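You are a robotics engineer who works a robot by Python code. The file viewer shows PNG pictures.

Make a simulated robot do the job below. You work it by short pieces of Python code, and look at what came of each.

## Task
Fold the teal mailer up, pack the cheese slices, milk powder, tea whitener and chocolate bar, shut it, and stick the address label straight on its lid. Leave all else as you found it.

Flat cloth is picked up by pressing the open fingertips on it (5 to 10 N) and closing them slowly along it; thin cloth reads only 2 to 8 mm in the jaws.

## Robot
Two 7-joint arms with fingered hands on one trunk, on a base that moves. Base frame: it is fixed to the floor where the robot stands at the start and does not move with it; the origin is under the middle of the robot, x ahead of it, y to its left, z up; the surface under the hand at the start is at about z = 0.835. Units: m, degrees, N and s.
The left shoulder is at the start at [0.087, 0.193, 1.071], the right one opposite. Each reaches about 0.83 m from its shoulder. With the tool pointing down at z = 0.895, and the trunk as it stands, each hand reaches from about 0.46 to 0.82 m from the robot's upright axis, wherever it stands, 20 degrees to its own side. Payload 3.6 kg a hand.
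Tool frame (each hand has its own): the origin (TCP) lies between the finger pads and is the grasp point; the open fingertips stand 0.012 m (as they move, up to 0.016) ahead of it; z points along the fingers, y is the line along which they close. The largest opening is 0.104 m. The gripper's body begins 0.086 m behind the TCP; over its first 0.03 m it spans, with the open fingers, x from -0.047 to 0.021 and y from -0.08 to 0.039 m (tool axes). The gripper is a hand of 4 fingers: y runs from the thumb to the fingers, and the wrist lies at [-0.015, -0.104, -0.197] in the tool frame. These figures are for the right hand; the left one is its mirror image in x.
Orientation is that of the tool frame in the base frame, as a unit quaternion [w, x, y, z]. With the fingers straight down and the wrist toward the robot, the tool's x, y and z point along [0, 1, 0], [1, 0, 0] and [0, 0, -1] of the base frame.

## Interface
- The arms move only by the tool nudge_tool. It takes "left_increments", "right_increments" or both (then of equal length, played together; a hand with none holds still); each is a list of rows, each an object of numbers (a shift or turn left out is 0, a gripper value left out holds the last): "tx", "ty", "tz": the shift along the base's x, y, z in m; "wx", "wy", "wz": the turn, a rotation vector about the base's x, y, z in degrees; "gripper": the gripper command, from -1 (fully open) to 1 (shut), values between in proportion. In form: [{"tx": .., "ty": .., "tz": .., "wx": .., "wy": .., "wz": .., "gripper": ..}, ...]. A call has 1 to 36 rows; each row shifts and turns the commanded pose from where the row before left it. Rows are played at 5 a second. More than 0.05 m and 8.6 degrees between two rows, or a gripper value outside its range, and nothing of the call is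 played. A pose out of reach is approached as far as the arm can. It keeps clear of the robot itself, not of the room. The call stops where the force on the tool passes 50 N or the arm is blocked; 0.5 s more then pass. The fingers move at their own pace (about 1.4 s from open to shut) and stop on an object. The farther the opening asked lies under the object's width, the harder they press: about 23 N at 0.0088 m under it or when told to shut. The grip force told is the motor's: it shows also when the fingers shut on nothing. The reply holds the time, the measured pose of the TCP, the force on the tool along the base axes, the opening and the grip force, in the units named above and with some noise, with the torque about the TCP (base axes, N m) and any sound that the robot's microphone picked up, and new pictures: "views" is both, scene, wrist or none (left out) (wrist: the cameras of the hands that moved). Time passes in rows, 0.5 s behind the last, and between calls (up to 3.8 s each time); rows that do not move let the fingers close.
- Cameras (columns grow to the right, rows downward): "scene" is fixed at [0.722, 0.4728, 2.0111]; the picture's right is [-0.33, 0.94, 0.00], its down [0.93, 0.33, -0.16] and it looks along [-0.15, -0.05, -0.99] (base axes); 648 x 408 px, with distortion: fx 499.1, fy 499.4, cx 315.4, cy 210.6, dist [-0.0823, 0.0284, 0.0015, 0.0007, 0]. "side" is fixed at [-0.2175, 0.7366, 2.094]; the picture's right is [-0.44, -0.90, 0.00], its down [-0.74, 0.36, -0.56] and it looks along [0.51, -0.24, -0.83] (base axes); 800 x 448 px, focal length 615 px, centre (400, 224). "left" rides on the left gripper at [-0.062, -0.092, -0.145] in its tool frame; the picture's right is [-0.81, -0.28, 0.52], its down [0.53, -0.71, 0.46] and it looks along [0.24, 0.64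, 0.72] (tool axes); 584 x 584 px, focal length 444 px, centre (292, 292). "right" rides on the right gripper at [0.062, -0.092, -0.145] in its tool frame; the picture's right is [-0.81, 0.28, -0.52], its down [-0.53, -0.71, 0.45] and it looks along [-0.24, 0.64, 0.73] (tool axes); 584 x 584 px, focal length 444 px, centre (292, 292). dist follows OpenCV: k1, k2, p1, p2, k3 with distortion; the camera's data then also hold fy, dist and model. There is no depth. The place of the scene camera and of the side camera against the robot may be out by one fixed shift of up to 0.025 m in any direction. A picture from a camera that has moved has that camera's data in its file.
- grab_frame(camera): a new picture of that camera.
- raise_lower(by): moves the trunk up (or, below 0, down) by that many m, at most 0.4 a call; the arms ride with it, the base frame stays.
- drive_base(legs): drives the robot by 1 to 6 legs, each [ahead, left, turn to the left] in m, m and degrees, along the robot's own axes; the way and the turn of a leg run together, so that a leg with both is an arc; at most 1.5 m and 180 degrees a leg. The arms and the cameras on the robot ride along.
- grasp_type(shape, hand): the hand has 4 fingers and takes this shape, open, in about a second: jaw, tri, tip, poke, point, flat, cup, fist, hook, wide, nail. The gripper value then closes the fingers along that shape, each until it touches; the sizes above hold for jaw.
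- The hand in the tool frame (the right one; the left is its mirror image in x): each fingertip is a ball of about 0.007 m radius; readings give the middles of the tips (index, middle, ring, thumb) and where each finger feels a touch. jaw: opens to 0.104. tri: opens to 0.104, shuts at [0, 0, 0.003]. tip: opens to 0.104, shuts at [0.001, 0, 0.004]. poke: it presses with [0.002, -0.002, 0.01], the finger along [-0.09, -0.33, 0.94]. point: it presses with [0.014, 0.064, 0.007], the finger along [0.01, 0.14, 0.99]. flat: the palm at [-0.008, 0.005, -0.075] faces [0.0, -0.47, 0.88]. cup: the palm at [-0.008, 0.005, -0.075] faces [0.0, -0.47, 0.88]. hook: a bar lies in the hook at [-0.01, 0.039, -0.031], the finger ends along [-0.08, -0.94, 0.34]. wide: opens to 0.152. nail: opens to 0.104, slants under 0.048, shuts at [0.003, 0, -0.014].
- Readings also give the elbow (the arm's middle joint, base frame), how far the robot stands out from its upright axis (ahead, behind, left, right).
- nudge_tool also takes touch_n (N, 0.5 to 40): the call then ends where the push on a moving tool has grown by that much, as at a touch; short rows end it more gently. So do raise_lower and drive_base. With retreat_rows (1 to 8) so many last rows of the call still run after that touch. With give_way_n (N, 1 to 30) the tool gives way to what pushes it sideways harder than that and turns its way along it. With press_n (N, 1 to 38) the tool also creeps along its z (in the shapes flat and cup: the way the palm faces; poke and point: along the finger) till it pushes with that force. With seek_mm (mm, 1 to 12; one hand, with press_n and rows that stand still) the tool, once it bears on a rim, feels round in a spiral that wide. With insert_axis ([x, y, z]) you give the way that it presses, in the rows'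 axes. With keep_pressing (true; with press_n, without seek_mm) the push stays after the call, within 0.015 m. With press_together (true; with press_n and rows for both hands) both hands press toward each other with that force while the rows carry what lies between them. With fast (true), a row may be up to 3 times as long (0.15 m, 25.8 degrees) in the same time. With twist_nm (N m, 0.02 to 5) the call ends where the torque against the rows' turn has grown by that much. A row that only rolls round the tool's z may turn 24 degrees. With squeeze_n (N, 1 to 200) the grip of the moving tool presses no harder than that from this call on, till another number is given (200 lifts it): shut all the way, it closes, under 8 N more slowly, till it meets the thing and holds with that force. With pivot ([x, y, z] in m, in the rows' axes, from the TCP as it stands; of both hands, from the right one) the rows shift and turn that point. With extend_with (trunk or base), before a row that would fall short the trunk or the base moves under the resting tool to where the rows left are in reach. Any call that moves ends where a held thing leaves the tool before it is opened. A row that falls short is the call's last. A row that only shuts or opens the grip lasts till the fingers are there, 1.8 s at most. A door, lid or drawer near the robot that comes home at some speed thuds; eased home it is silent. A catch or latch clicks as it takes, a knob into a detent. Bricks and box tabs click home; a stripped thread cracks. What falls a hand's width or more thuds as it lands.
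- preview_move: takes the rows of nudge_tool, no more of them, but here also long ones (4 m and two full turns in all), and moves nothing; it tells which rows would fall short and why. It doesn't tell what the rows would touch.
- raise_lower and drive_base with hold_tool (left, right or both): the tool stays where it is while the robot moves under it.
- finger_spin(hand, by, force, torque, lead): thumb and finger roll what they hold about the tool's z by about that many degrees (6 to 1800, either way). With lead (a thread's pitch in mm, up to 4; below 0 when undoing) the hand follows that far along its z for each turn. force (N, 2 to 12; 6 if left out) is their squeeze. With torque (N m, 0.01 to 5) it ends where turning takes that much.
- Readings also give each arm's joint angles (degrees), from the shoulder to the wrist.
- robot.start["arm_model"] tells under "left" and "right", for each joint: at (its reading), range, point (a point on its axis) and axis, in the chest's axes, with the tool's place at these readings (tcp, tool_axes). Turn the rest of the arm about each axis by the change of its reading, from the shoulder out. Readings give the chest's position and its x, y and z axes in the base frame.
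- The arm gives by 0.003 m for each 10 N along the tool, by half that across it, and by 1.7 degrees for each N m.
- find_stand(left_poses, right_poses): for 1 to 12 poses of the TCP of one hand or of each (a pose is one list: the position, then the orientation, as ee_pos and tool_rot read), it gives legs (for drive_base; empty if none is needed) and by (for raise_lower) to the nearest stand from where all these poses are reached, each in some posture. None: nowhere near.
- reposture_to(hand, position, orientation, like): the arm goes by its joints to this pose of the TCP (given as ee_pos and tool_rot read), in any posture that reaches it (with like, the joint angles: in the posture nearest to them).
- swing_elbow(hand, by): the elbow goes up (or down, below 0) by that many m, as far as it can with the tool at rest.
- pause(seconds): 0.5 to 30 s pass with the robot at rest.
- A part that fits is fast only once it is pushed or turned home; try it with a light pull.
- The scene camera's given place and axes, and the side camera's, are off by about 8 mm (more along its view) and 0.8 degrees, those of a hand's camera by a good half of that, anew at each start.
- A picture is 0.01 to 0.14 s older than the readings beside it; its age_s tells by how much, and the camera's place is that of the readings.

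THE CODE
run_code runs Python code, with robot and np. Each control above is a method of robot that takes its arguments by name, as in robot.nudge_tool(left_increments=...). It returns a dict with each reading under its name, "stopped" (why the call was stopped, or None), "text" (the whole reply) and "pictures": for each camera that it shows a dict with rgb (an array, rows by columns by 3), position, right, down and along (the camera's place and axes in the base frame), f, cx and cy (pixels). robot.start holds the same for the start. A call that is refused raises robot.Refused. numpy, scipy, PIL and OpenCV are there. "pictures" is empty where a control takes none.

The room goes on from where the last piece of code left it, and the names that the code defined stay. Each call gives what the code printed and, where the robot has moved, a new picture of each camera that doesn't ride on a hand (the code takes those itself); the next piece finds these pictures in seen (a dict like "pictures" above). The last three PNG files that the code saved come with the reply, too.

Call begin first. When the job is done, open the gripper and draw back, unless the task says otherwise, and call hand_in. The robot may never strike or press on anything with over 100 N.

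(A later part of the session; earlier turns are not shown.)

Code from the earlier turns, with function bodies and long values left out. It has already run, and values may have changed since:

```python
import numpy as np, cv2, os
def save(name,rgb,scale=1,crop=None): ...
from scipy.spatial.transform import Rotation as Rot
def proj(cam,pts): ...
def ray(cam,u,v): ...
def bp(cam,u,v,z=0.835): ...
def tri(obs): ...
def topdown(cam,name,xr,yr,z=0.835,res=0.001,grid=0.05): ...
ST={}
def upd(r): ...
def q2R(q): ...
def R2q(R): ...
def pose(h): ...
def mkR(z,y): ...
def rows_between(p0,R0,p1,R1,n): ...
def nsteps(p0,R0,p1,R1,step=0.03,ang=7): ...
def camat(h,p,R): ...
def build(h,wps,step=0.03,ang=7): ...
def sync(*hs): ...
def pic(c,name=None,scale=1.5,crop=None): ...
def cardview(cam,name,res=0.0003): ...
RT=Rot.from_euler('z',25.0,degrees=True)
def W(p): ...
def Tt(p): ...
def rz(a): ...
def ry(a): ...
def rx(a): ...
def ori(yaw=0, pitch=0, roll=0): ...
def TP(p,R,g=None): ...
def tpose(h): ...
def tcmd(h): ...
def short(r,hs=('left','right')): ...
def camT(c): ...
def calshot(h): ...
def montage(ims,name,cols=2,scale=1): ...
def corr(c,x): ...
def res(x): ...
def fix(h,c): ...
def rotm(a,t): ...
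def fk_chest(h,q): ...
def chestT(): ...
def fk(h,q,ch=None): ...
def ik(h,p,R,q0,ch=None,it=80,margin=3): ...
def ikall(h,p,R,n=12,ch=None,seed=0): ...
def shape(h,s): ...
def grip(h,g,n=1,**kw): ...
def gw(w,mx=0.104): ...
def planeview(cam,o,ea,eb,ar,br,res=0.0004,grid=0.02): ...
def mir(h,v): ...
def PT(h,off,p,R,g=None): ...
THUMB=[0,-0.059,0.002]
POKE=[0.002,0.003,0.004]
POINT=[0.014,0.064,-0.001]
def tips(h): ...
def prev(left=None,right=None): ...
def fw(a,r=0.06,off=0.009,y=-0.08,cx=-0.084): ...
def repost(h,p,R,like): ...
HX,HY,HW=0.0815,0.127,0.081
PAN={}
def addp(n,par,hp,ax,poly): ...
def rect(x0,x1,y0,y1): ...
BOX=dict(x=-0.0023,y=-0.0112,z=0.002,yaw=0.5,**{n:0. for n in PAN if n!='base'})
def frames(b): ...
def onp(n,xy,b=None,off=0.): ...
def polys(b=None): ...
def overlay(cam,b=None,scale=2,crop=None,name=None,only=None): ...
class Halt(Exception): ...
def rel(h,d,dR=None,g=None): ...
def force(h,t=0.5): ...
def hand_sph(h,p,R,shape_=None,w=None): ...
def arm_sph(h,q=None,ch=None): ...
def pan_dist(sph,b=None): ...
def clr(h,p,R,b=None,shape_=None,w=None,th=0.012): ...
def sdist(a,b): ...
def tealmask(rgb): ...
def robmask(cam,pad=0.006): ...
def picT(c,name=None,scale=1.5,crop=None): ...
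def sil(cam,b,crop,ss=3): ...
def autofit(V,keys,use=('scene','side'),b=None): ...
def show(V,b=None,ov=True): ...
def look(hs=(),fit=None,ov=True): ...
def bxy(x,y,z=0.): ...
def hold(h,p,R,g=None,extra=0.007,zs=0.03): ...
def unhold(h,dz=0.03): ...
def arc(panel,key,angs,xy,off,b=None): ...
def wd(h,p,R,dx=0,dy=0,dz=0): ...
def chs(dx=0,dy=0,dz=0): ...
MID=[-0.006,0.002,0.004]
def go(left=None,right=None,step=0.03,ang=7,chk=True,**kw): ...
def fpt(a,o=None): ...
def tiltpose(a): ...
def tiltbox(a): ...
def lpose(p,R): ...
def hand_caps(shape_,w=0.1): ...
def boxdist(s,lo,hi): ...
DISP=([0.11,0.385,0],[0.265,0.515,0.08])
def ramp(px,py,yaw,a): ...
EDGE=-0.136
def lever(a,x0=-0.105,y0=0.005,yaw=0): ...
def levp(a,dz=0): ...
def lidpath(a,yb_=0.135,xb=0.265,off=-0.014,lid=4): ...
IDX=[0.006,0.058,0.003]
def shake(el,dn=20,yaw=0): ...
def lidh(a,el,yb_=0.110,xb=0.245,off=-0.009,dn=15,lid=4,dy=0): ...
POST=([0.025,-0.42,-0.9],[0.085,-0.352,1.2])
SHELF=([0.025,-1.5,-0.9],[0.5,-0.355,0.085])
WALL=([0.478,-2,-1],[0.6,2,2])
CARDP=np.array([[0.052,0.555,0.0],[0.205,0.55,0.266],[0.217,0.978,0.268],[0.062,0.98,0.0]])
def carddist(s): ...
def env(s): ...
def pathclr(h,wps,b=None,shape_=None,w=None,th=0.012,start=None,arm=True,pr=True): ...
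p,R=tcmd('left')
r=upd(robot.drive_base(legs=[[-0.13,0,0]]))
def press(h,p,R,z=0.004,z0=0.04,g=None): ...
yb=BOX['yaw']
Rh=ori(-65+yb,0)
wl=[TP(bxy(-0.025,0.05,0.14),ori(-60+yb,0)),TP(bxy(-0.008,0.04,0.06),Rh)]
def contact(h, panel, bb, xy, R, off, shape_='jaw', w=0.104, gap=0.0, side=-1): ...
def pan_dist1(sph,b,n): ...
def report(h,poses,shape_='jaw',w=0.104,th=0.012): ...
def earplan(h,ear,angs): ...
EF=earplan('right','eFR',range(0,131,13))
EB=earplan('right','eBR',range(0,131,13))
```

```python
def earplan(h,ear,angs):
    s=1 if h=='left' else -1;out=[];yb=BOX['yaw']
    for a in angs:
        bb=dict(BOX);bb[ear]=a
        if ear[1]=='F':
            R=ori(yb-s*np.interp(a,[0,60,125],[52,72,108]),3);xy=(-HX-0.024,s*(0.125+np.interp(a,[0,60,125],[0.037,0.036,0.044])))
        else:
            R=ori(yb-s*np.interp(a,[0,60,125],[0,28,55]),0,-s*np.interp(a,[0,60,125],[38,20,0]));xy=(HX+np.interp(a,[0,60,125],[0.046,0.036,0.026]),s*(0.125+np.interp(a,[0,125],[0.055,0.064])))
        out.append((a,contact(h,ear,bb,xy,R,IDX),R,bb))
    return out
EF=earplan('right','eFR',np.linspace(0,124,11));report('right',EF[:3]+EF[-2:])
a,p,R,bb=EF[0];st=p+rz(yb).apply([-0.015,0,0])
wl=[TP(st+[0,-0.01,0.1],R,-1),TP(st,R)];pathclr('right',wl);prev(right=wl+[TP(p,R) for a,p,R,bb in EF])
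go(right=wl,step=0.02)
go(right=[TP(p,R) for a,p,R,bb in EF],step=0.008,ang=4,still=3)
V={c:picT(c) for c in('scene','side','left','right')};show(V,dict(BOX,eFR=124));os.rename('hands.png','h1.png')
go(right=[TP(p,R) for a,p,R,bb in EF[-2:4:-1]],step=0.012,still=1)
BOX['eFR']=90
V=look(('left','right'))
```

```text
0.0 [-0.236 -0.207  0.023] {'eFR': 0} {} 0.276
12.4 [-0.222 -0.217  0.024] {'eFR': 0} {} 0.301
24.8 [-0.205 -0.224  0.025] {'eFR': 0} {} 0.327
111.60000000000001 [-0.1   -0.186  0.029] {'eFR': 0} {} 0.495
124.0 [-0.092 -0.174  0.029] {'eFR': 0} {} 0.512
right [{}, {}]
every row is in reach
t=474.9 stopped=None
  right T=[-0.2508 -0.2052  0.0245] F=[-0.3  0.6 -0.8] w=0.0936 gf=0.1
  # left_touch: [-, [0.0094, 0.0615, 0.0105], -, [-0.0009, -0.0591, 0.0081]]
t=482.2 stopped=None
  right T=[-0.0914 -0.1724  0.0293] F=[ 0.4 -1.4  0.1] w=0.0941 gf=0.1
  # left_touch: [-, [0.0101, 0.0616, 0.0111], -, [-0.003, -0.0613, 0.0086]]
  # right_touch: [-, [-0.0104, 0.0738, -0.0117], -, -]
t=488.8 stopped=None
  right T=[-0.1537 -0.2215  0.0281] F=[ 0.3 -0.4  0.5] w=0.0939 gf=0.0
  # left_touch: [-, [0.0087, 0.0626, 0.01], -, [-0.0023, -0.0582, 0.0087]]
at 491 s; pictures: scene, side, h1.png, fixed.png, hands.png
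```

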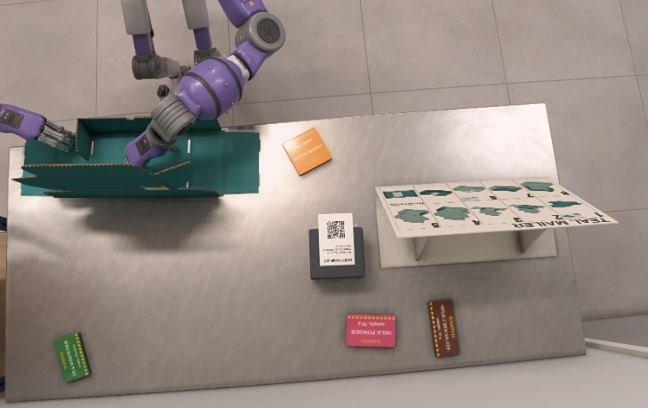

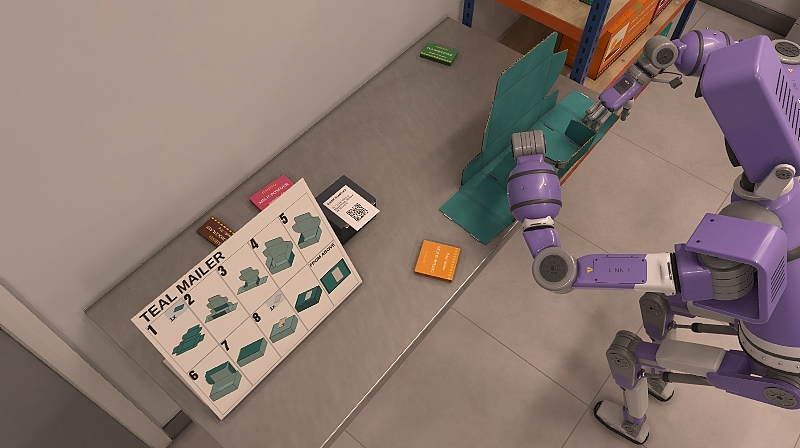

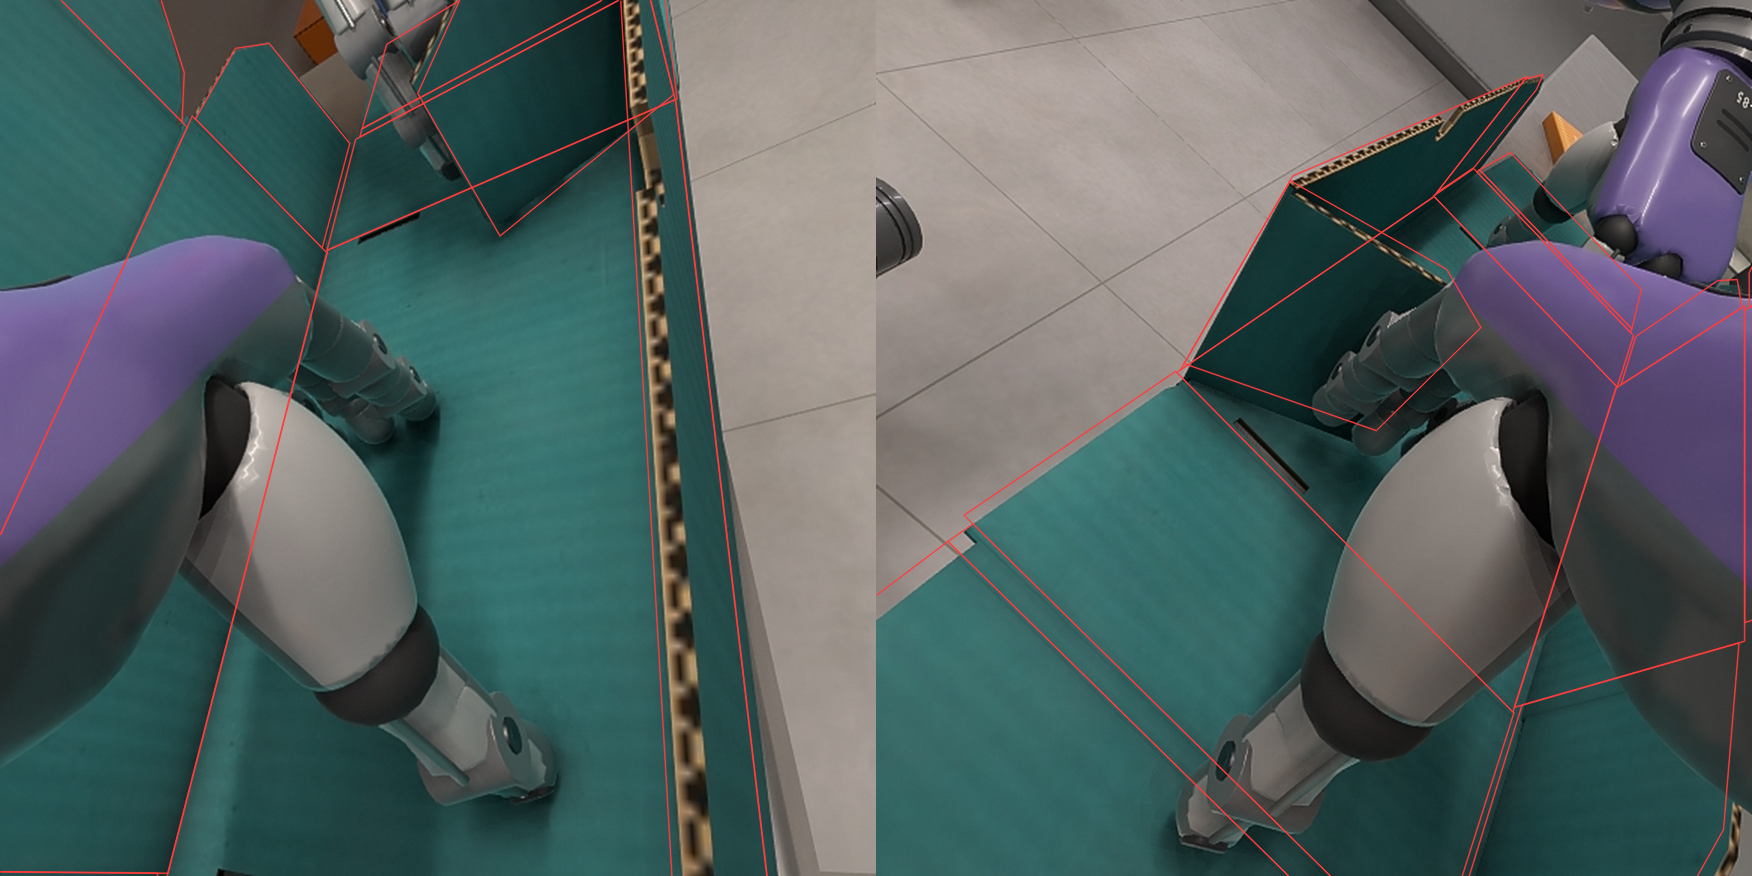

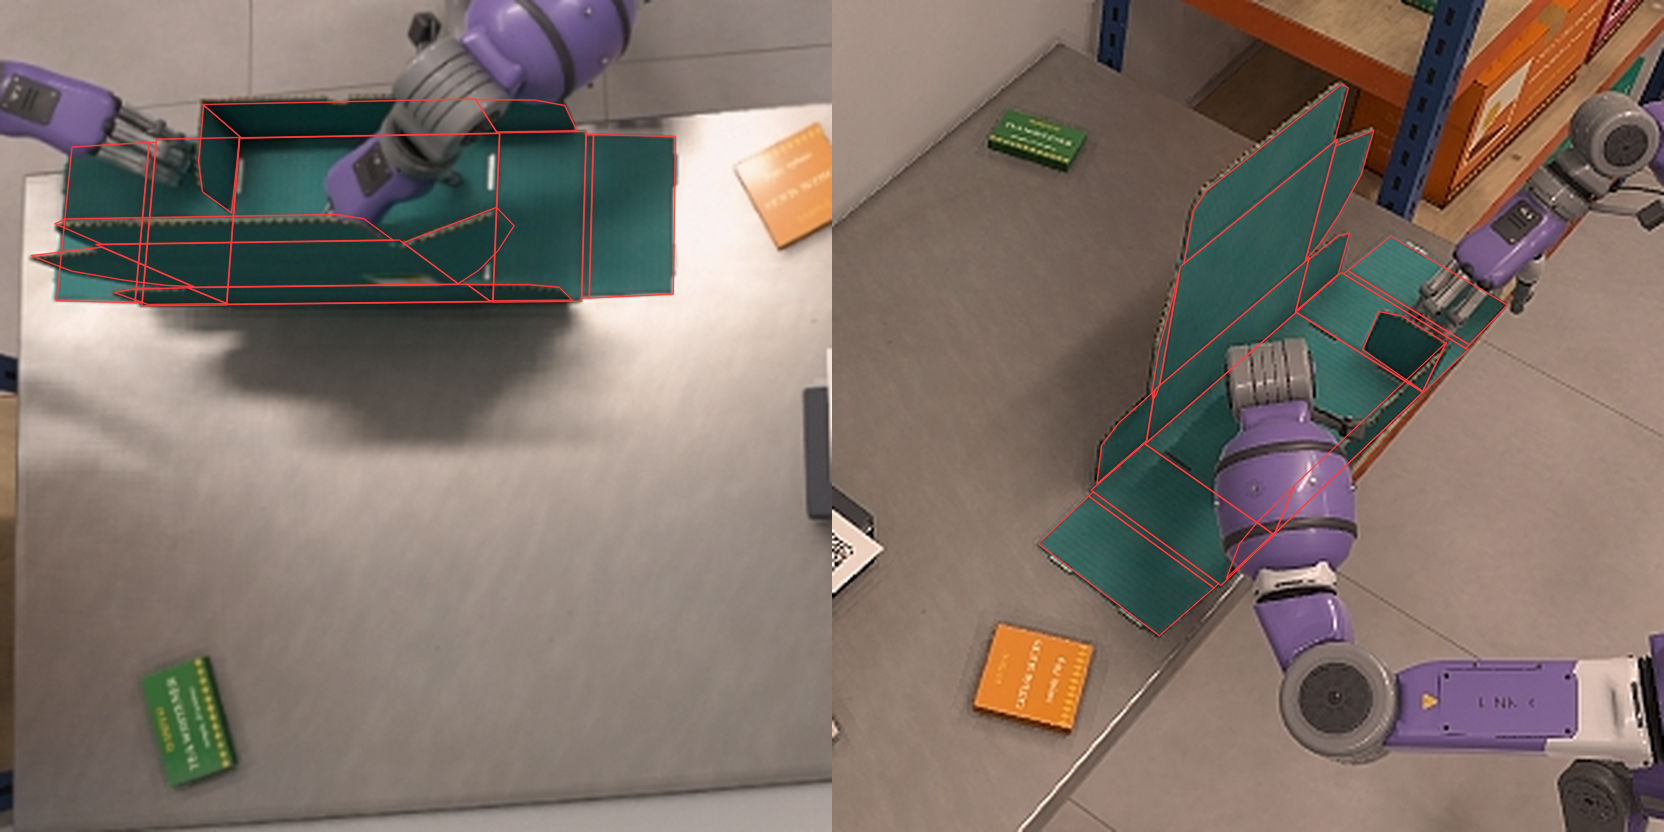

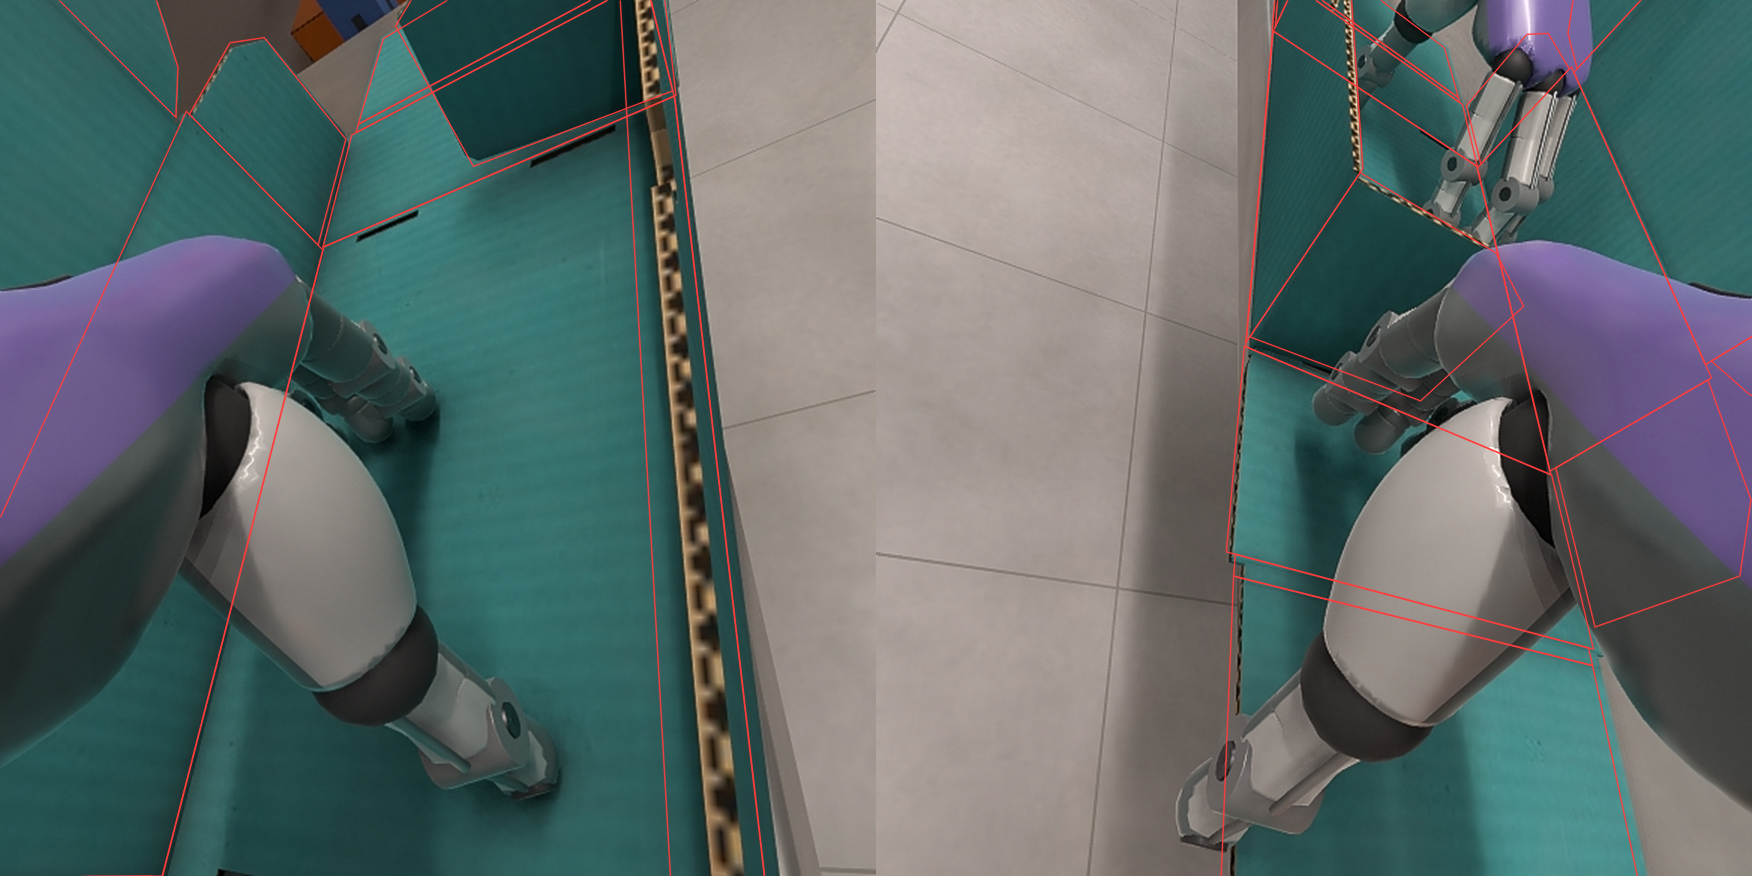

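```python
import inspect
print(PAN)
print(THUMB,IDX,POKE,POINT,MID)
V=look(('left','right'))
```

```text
{'base': {'par': None, 'hp': array([0., 0., 0.]), 'ax': array([0., 0., 1.]), 'poly': array([[-0.0815, -0.127 ,  0.    ],
       [ 0.0815, -0.127 ,  0.    ],
       [ 0.0815,  0.127 ,  0.    ],
       [-0.0815,  0.127 ,  0.    ]])}, 'F': {'par': 'base', 'hp': array([-0.0815,  0.    ,  0.    ]), 'ax': array([0., 1., 0.]), 'poly': array([[-0.0815, -0.125 ,  0.    ],
       [-0.1625, -0.125 ,  0.    ],
       [-0.1625,  0.125 ,  0.    ],
       [-0.0815,  0.125 ,  0.    ]])}, 'B': {'par': 'base', 'hp': array([0.0815, 0.    , 0.    ]), 'ax': array([ 0., -1.,  0.]), 'poly': array([[ 0.0815, -0.125 ,  0.    ],
       [ 0.1625, -0.125 ,  0.    ],
       [ 0.1625,  0.125 ,  0.    ],
       [ 0.0815,  0.125 ,  0.    ]])}, 'lid': {'par': 'B', 'hp': array([0.1625, 0.    , 0.    ]), 'ax': array([ 0., -1.,  0.]), 'poly': array([[ 0.1625, -0.118 ,  0.    ],
       [ 0.3225, -0.118 ,  0.    ],
       [ 0.3225,  0.118 ,  0.    ],
       [ 0.1625,  0.118 ,  0.    ]])}, 'tuck': {'par': 'lid', 'hp': array([0.3225, 0.    , 0.    ]), 'ax': array([ 0., -1.,  0.]), 'poly': array([[ 0.3225, -0.113 ,  0.    ],
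       [ 0.385 , -0.113 ,  0.    ],
       [ 0.3975, -0.098 ,  0.    ],
       [ 0.3975,  0.098 ,  0.    ],
       [ 0.385 ,  0.113 ,  0.    ],
       [ 0.3225,  0.113 ,  0.    ]])}, 'eFL': {'par': 'F', 'hp': array([0.   , 0.125, 0.   ]), 'ax': array([1., 0., 0.]), 'poly': array([[-0.085,  0.125,  0.   ],
       [-0.085,  0.202,  0.   ],
       [-0.145,  0.202,  0.   ],
       [-0.158,  0.178,  0.   ],
       [-0.161,  0.125,  0.   ]])}, 'eBL': {'par': 'B', 'hp': array([0.   , 0.125, 0.   ]), 'ax': array([1., 0., 0.]), 'poly': array([[0.085, 0.125, 0.   ],
       [0.085, 0.202, 0.   ],
       [0.145, 0.202, 0.   ],
       [0.158, 0.178, 0.   ],
       [0.161, 0.125, 0.   ]])}, 'sL': {'par': 'base', 'hp': array([0.   , 0.127, 0.   ]), 'ax': array([1., 0., 0.]), 'poly': array([[-0.082,  0.127,  0.   ],
       [ 0.082,  0.127,  0.   ],
       [ 0.082,  0.21 ,  0.   ],
       [-0.082,  0.21 ,  0.   ]])}, 'tL': {'par': 'sL', 'hp': array([0.  , 0.21, 0.  ]), 'ax': array([1., 0., 0.]), 'poly': array([[-0.079,  0.21 ,  0.   ],
       [ 0.079,  0.21 ,  0.   ],
       [ 0.079,  0.217,  0.   ],
       [-0.079,  0.217,  0.   ]])}, 'iL': {'par': 'tL', 'hp': array([0.   , 0.217, 0.   ]), 'ax': array([1., 0., 0.]), 'poly': array([[-0.079,  0.217,  0.   ],
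       [ 0.079,  0.217,  0.   ],
       [ 0.076,  0.295,  0.   ],
       [-0.076,  0.295,  0.   ]])}, 'wL': {'par': 'lid', 'hp': array([0.   , 0.118, 0.   ]), 'ax': array([1., 0., 0.]), 'poly': array([[0.165, 0.118, 0.   ],
       [0.172, 0.14 , 0.   ],
       [0.195, 0.165, 0.   ],
       [0.233, 0.19 , 0.   ],
       [0.29 , 0.19 , 0.   ],
       [0.314, 0.118, 0.   ]])}, 'eFR': {'par': 'F', 'hp': array([ 0.   , -0.125,  0.   ]), 'ax': array([-1.,  0.,  0.]), 'poly': array([[-0.085, -0.125,  0.   ],
       [-0.085, -0.202,  0.   ],
       [-0.145, -0.202,  0.   ],
       [-0.158, -0.178,  0.   ],
       [-0.161, -0.125,  0.   ]])}, 'eBR': {'par': 'B', 'hp': array([ 0.   , -0.125,  0.   ]), 'ax': array([-1.,  0.,  0.]), 'poly': array([[ 0.085, -0.125,  0.   ],
       [ 0.085, -0.202,  0.   ],
       [ 0.145, -0.202,  0.   ],
       [ 0.158, -0.178,  0.   ],
       [ 0.161, -0.125,  0.   ]])}, 'sR': {'par': 'base', 'hp': array([ 0.   , -0.127,  0.   ]), 'ax': array([-1.,  0.,  0.]), 'poly': array([[-0.082, -0.127,  0.   ],
       [ 0.082, -0.127,  0.   ],
       [ 0.082, -0.21 ,  0.   ],
       [-0.082, -0.21 ,  0.   ]])}, 'tR': {'par': 'sR', 'hp': array([ 0.  , -0.21,  0.  ]), 'ax': array([-1.,  0.,  0.]), 'poly': array([[-0.079, -0.21 ,  0.   ],
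       [ 0.079, -0.21 ,  0.   ],
       [ 0.079, -0.217,  0.   ],
       [-0.079, -0.217,  0.   ]])}, 'iR': {'par': 'tR', 'hp': array([ 0.   , -0.217,  0.   ]), 'ax': array([-1.,  0.,  0.]), 'poly': array([[-0.079, -0.217,  0.   ],
       [ 0.079, -0.217,  0.   ],
       [ 0.076, -0.295,  0.   ],
       [-0.076, -0.295,  0.   ]])}, 'wR': {'par': 'lid', 'hp': array([ 0.   , -0.118,  0.   ]), 'ax': array([-1.,  0.,  0.]), 'poly': array([[ 0.165, -0.118,  0.   ],
       [ 0.172, -0.14 ,  0.   ],
       [ 0.195, -0.165,  0.   ],
       [ 0.233, -0.19 ,  0.   ],
       [ 0.29 , -0.19 ,  0.   ],
       [ 0.314, -0.118,  0.   ]])}}
[0, -0.059, 0.002] [0.006, 0.058, 0.003] [0.002, 0.003, 0.004] [0.014, 0.064, -0.001] [-0.006, 0.002, 0.004]
at 495 s; pictures: fixed.png, hands.png
```

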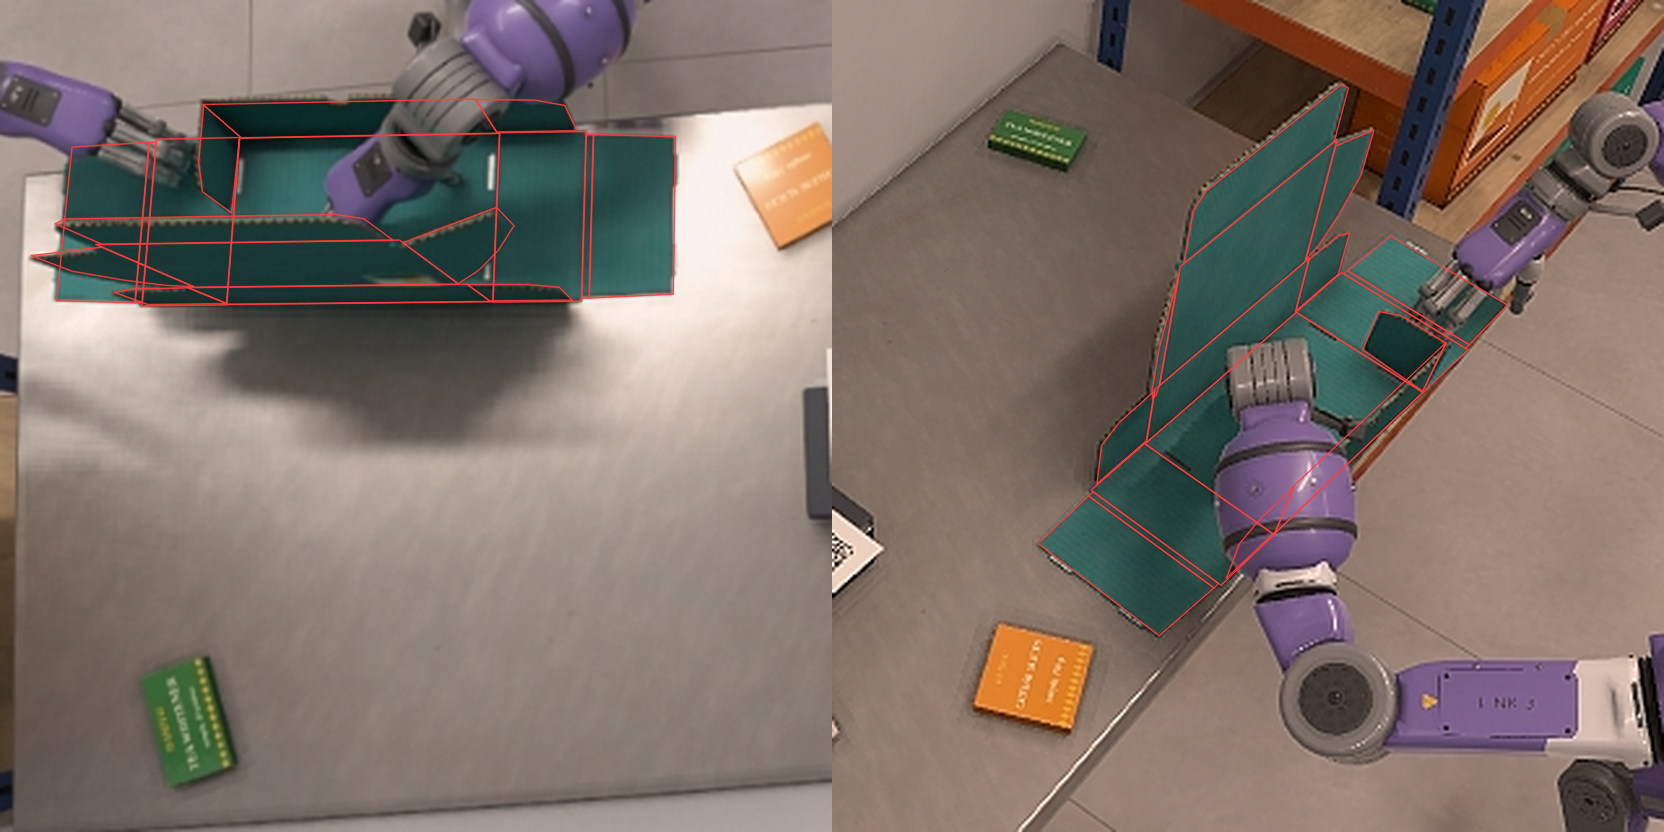

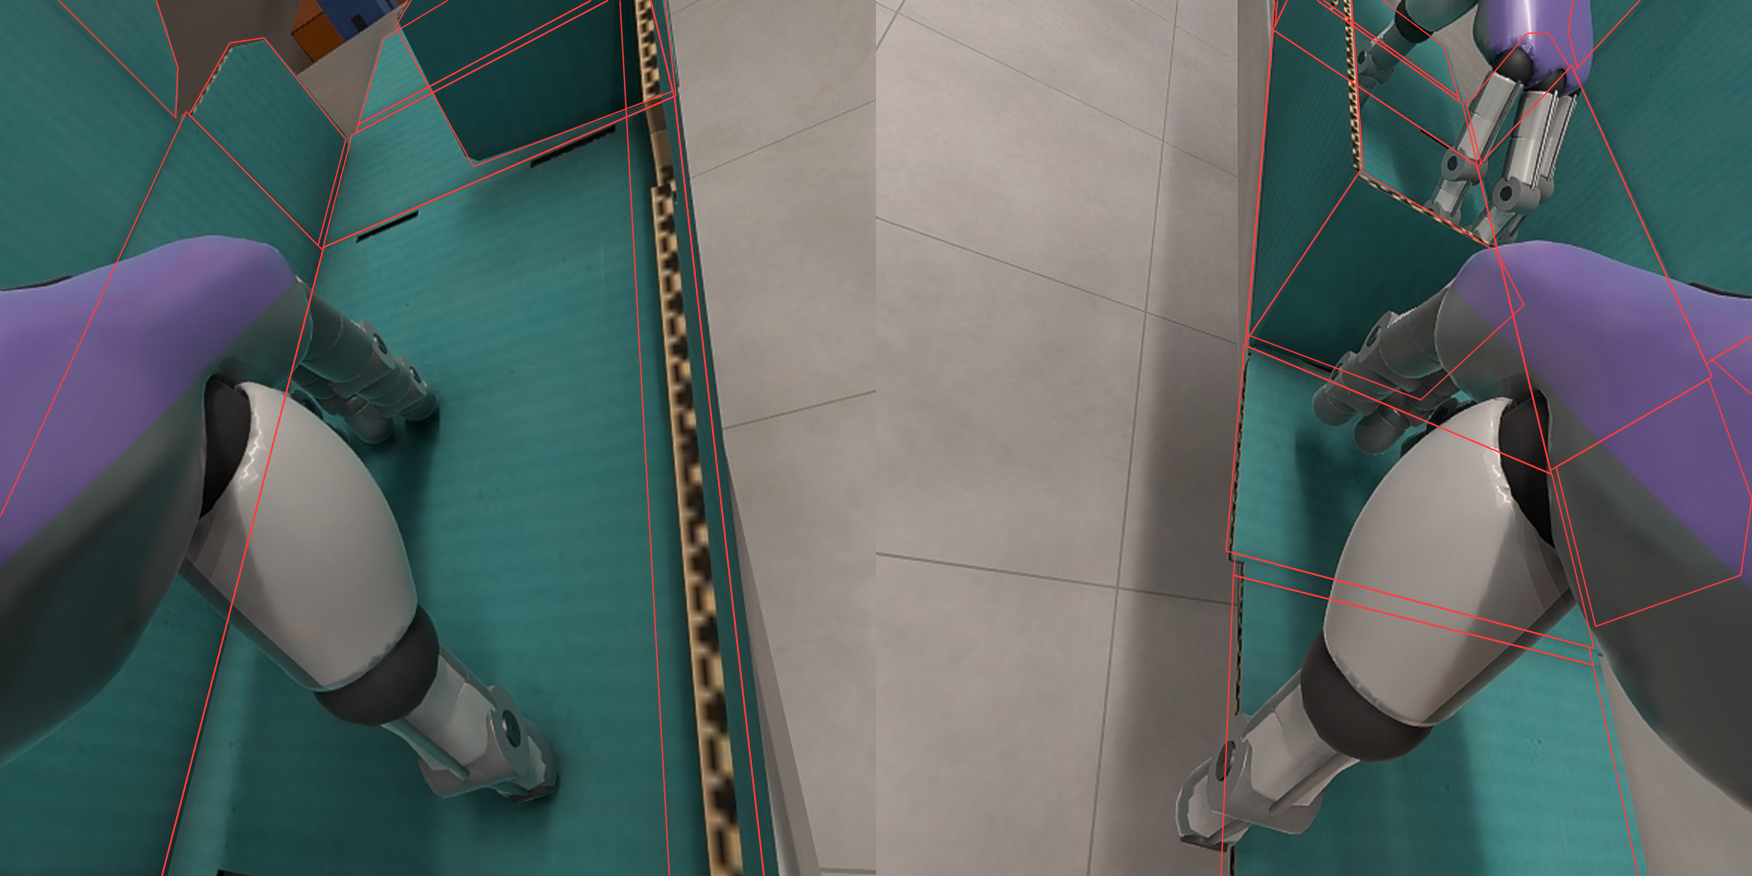

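```python
EB=earplan('right','eBR',np.linspace(0,124,11))
report('right',EB)
print(tpose('right')[0],tcmd('right')[0],force('left'))
```

```text
0.0 [-0.047 -0.198  0.047] {'eBR': 0} {} 0.418
12.4 [-0.059 -0.204  0.045] {'eBR': 0} {} 0.421
24.8 [-0.07  -0.208  0.044] {'eBR': 0} {} 0.422
37.2 [-0.08  -0.208  0.042] {'eBR': 0} {} 0.421
49.6 [-0.088 -0.206  0.04 ] {'eBR': 0} {} 0.421
62.0 [-0.094 -0.202  0.039] {'eBR': 0} {} 0.42
74.4 [-0.097 -0.196  0.038] {'eBR': 0} {} 0.418
86.8 [-0.098 -0.19   0.036] {'eBR': 0} {} 0.417
99.2 [-0.097 -0.181  0.035] {'eBR': 0} {} 0.417
111.60000000000001 [-0.092 -0.171  0.033] {'eBR': 0} {} 0.419
124.0 [-0.084 -0.161  0.032] {'eBR': 0} {} 0.423
[-0.15370794 -0.22149232  0.0281    ] [-0.1535759  -0.22068882  0.0272532 ] [-1.00910401  0.74639741 11.22      ]
at 498 s; pictures: scene, side
```

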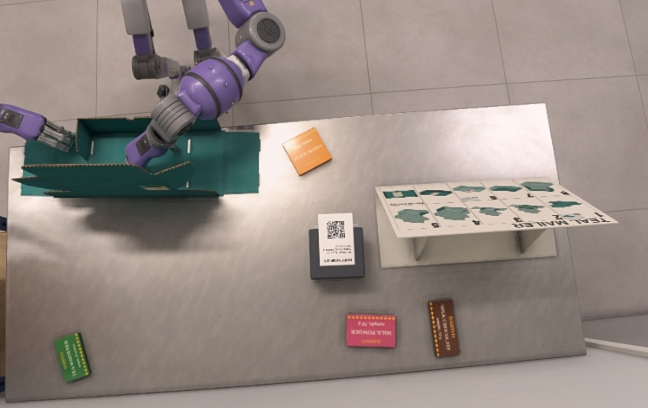

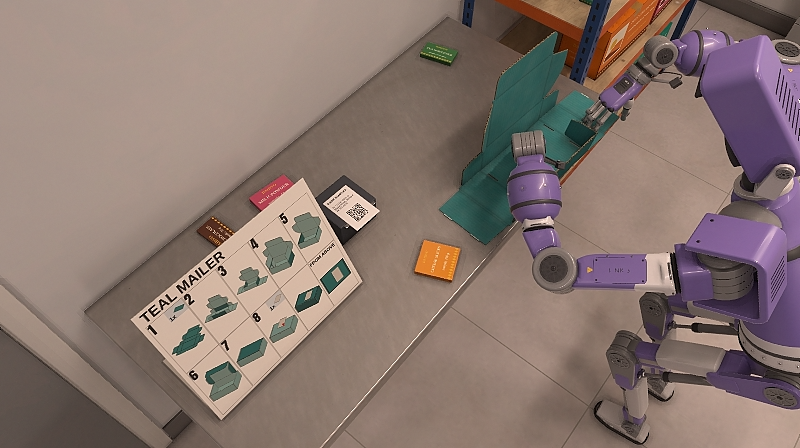

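```python
a,p0,R0,_=EB[0]
pc,Rc=tcmd('right')
wps=[TP(pc+[0,-0.025,0.02],Rc),TP(p0+[-0.02,-0.06,0.03],R0),TP(p0+[0.012,-0.055,0.02],R0),TP(p0+[0.012,0,0.0],R0)]
pathclr('right',wps,th=0.025)
```

```text
right [{'sR': 23, 'iR': 20}, {}, {}, {'eBR': 8, 'sR': 21, 'tR': 23, 'iR': 25, 'table': 18}]
at 498 s; pictures: none, as the robot has not moved
```

```python
go(right=wps,step=0.02)
V=look(('right','left'))
```

```text
t=504.2 stopped=None
  right T=[-0.0343 -0.1974  0.0478] F=[ 0.3  1.2 -1.1] w=0.0939 gf=0.1
  # left_touch: [-, [0.0093, 0.0618, 0.0123], -, [-0.0034, -0.0613, 0.0096]]
at 507 s; pictures: scene, side, fixed.png, hands.png
```

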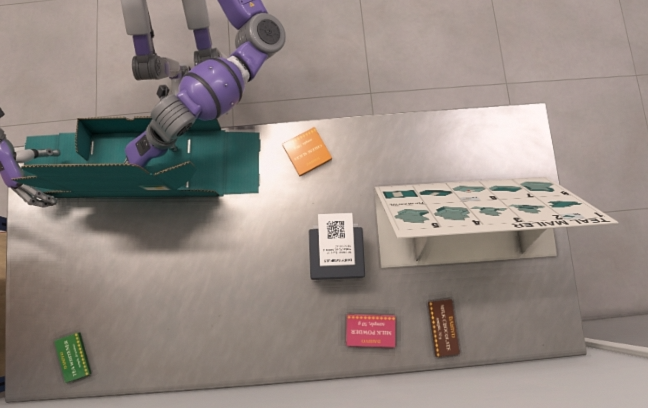

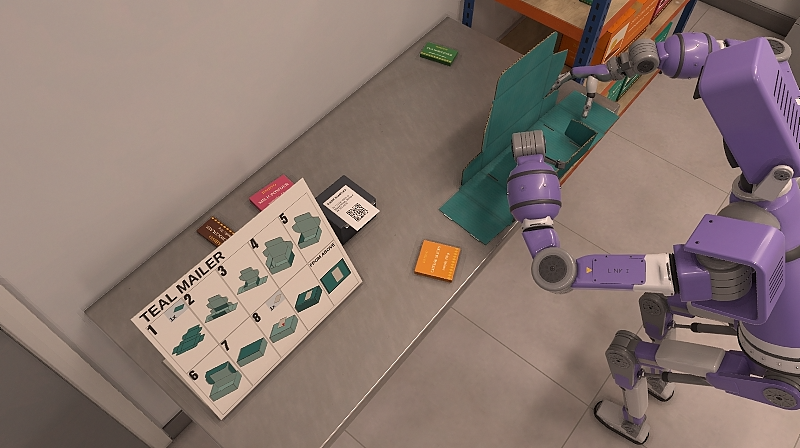

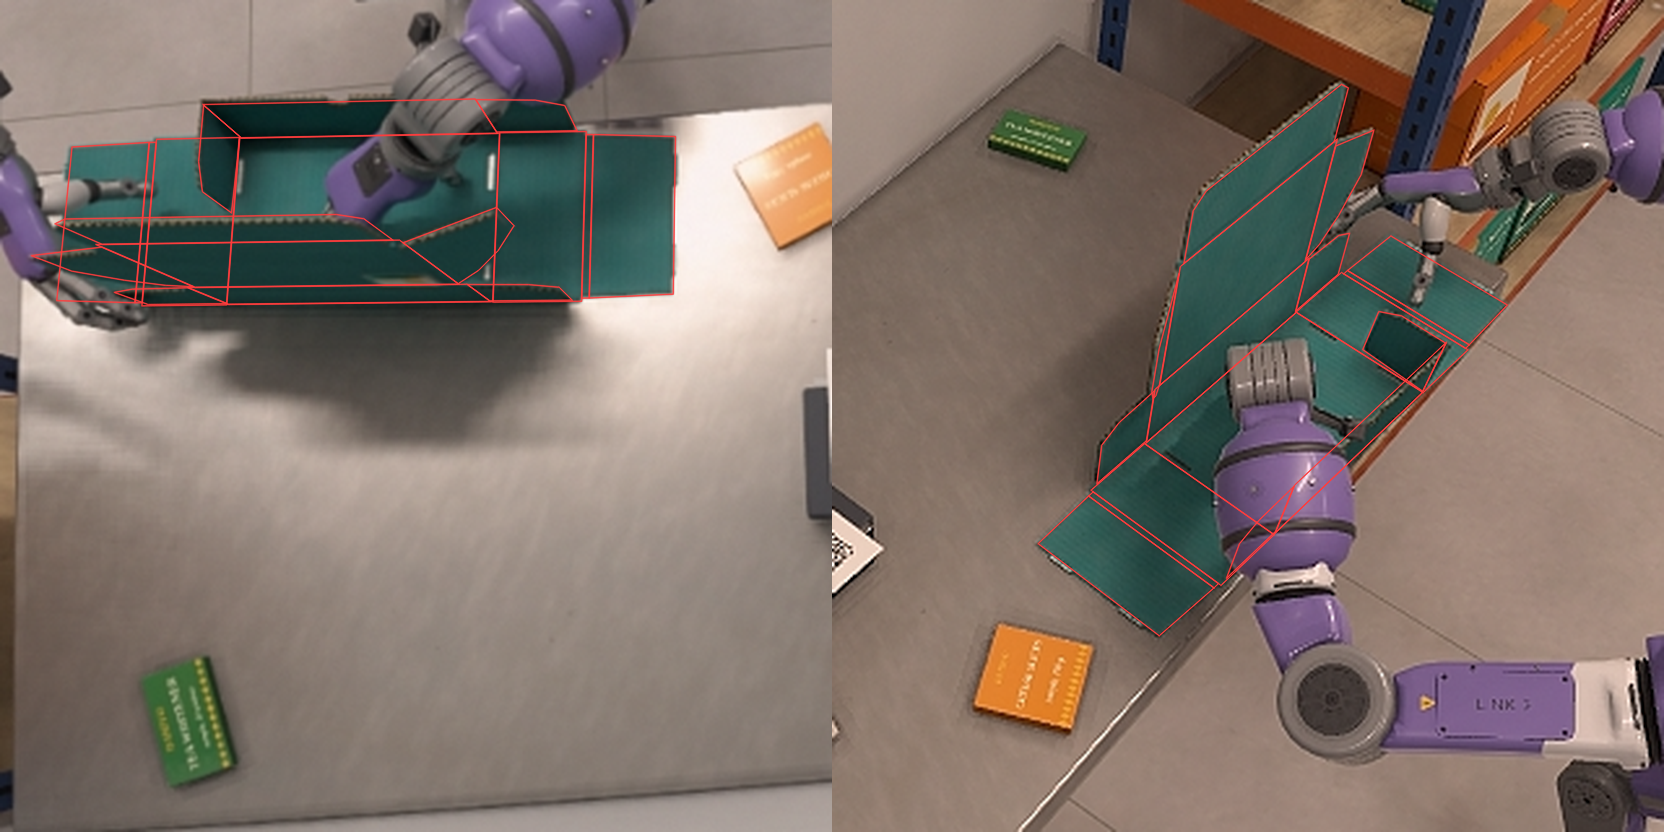

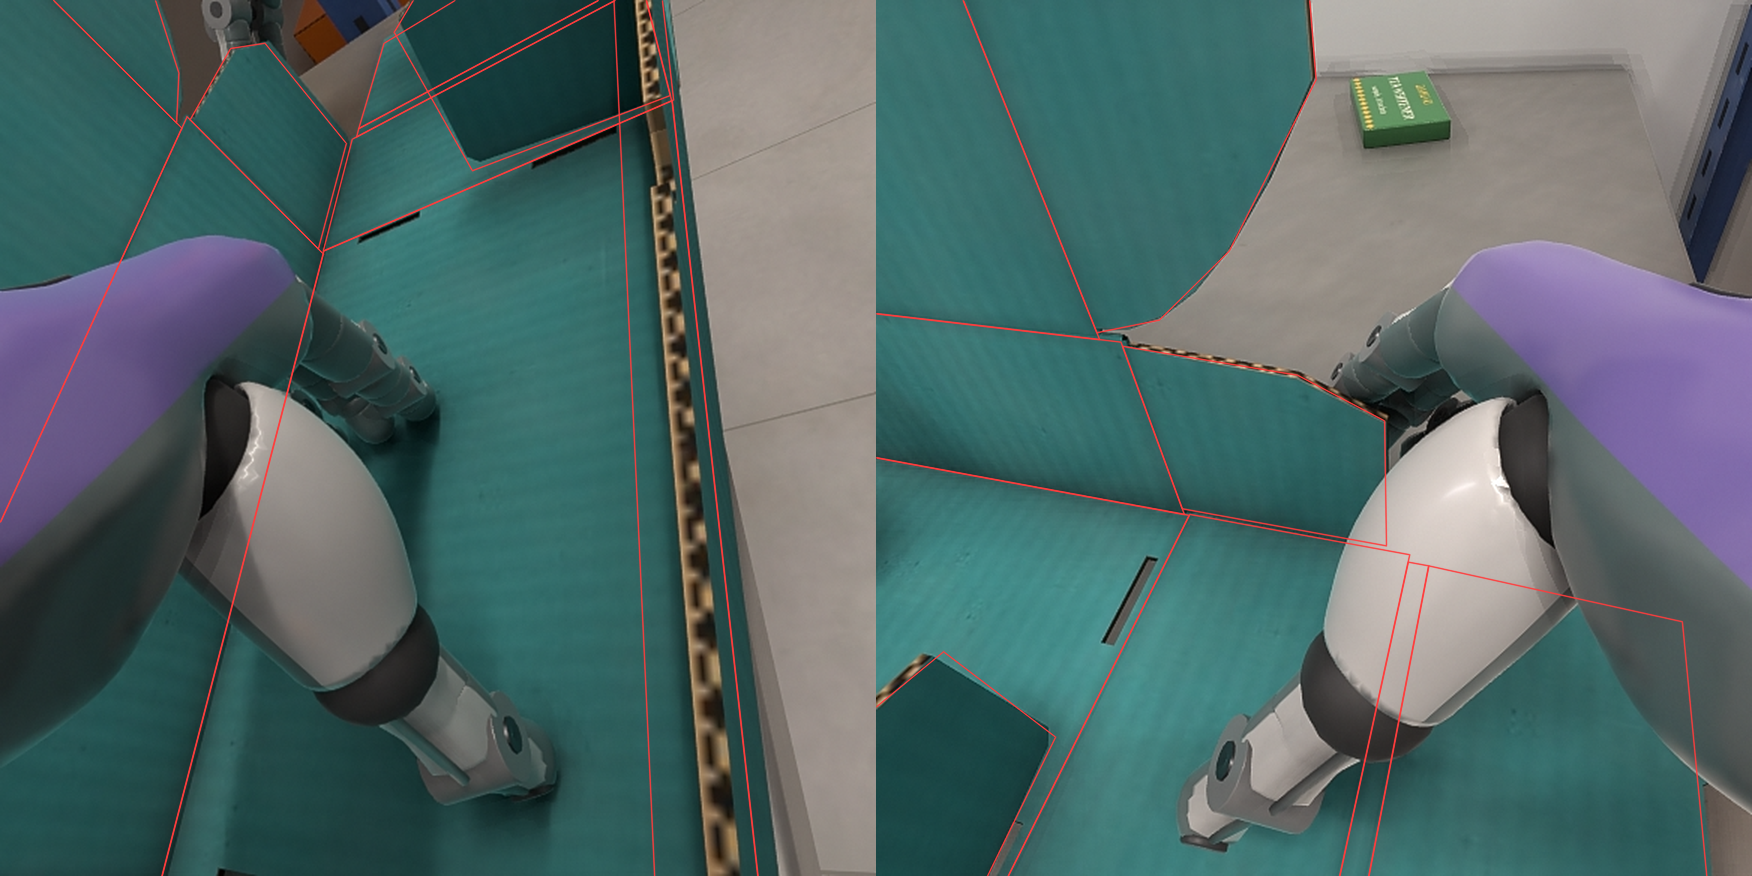

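```python
print(tips('right'), ST['right_grip_width'])
go(right=[TP(p,R,-1) for a,p,R,bb in EB[:6]],step=0.008,still=1)
BOX['eBR']=62
V=look(('right','left'))
```

```text
[[ 0.02482789 -0.19563126  0.04992291]
 [ 0.0238016  -0.20909875  0.03747167]
 [ 0.02200869 -0.22313024  0.03123044]
 [-0.09389278 -0.19201707  0.04733419]] 0.0939
  !! right off by [ 0.0038 -0.0049  0.0048], 1.5 deg
t=511.7 stopped=None
  right T=[-0.0898 -0.207   0.0437] F=[ 8.5 -5.7  4.9] w=0.0960 gf=0.1
  # left_touch: [-, [0.0085, 0.0577, 0.0123], -, -]
  # right_touch: [[0.0064, 0.0563, 0.006], -, -, -]
at 514 s; pictures: scene, side, fixed.png, hands.png
```

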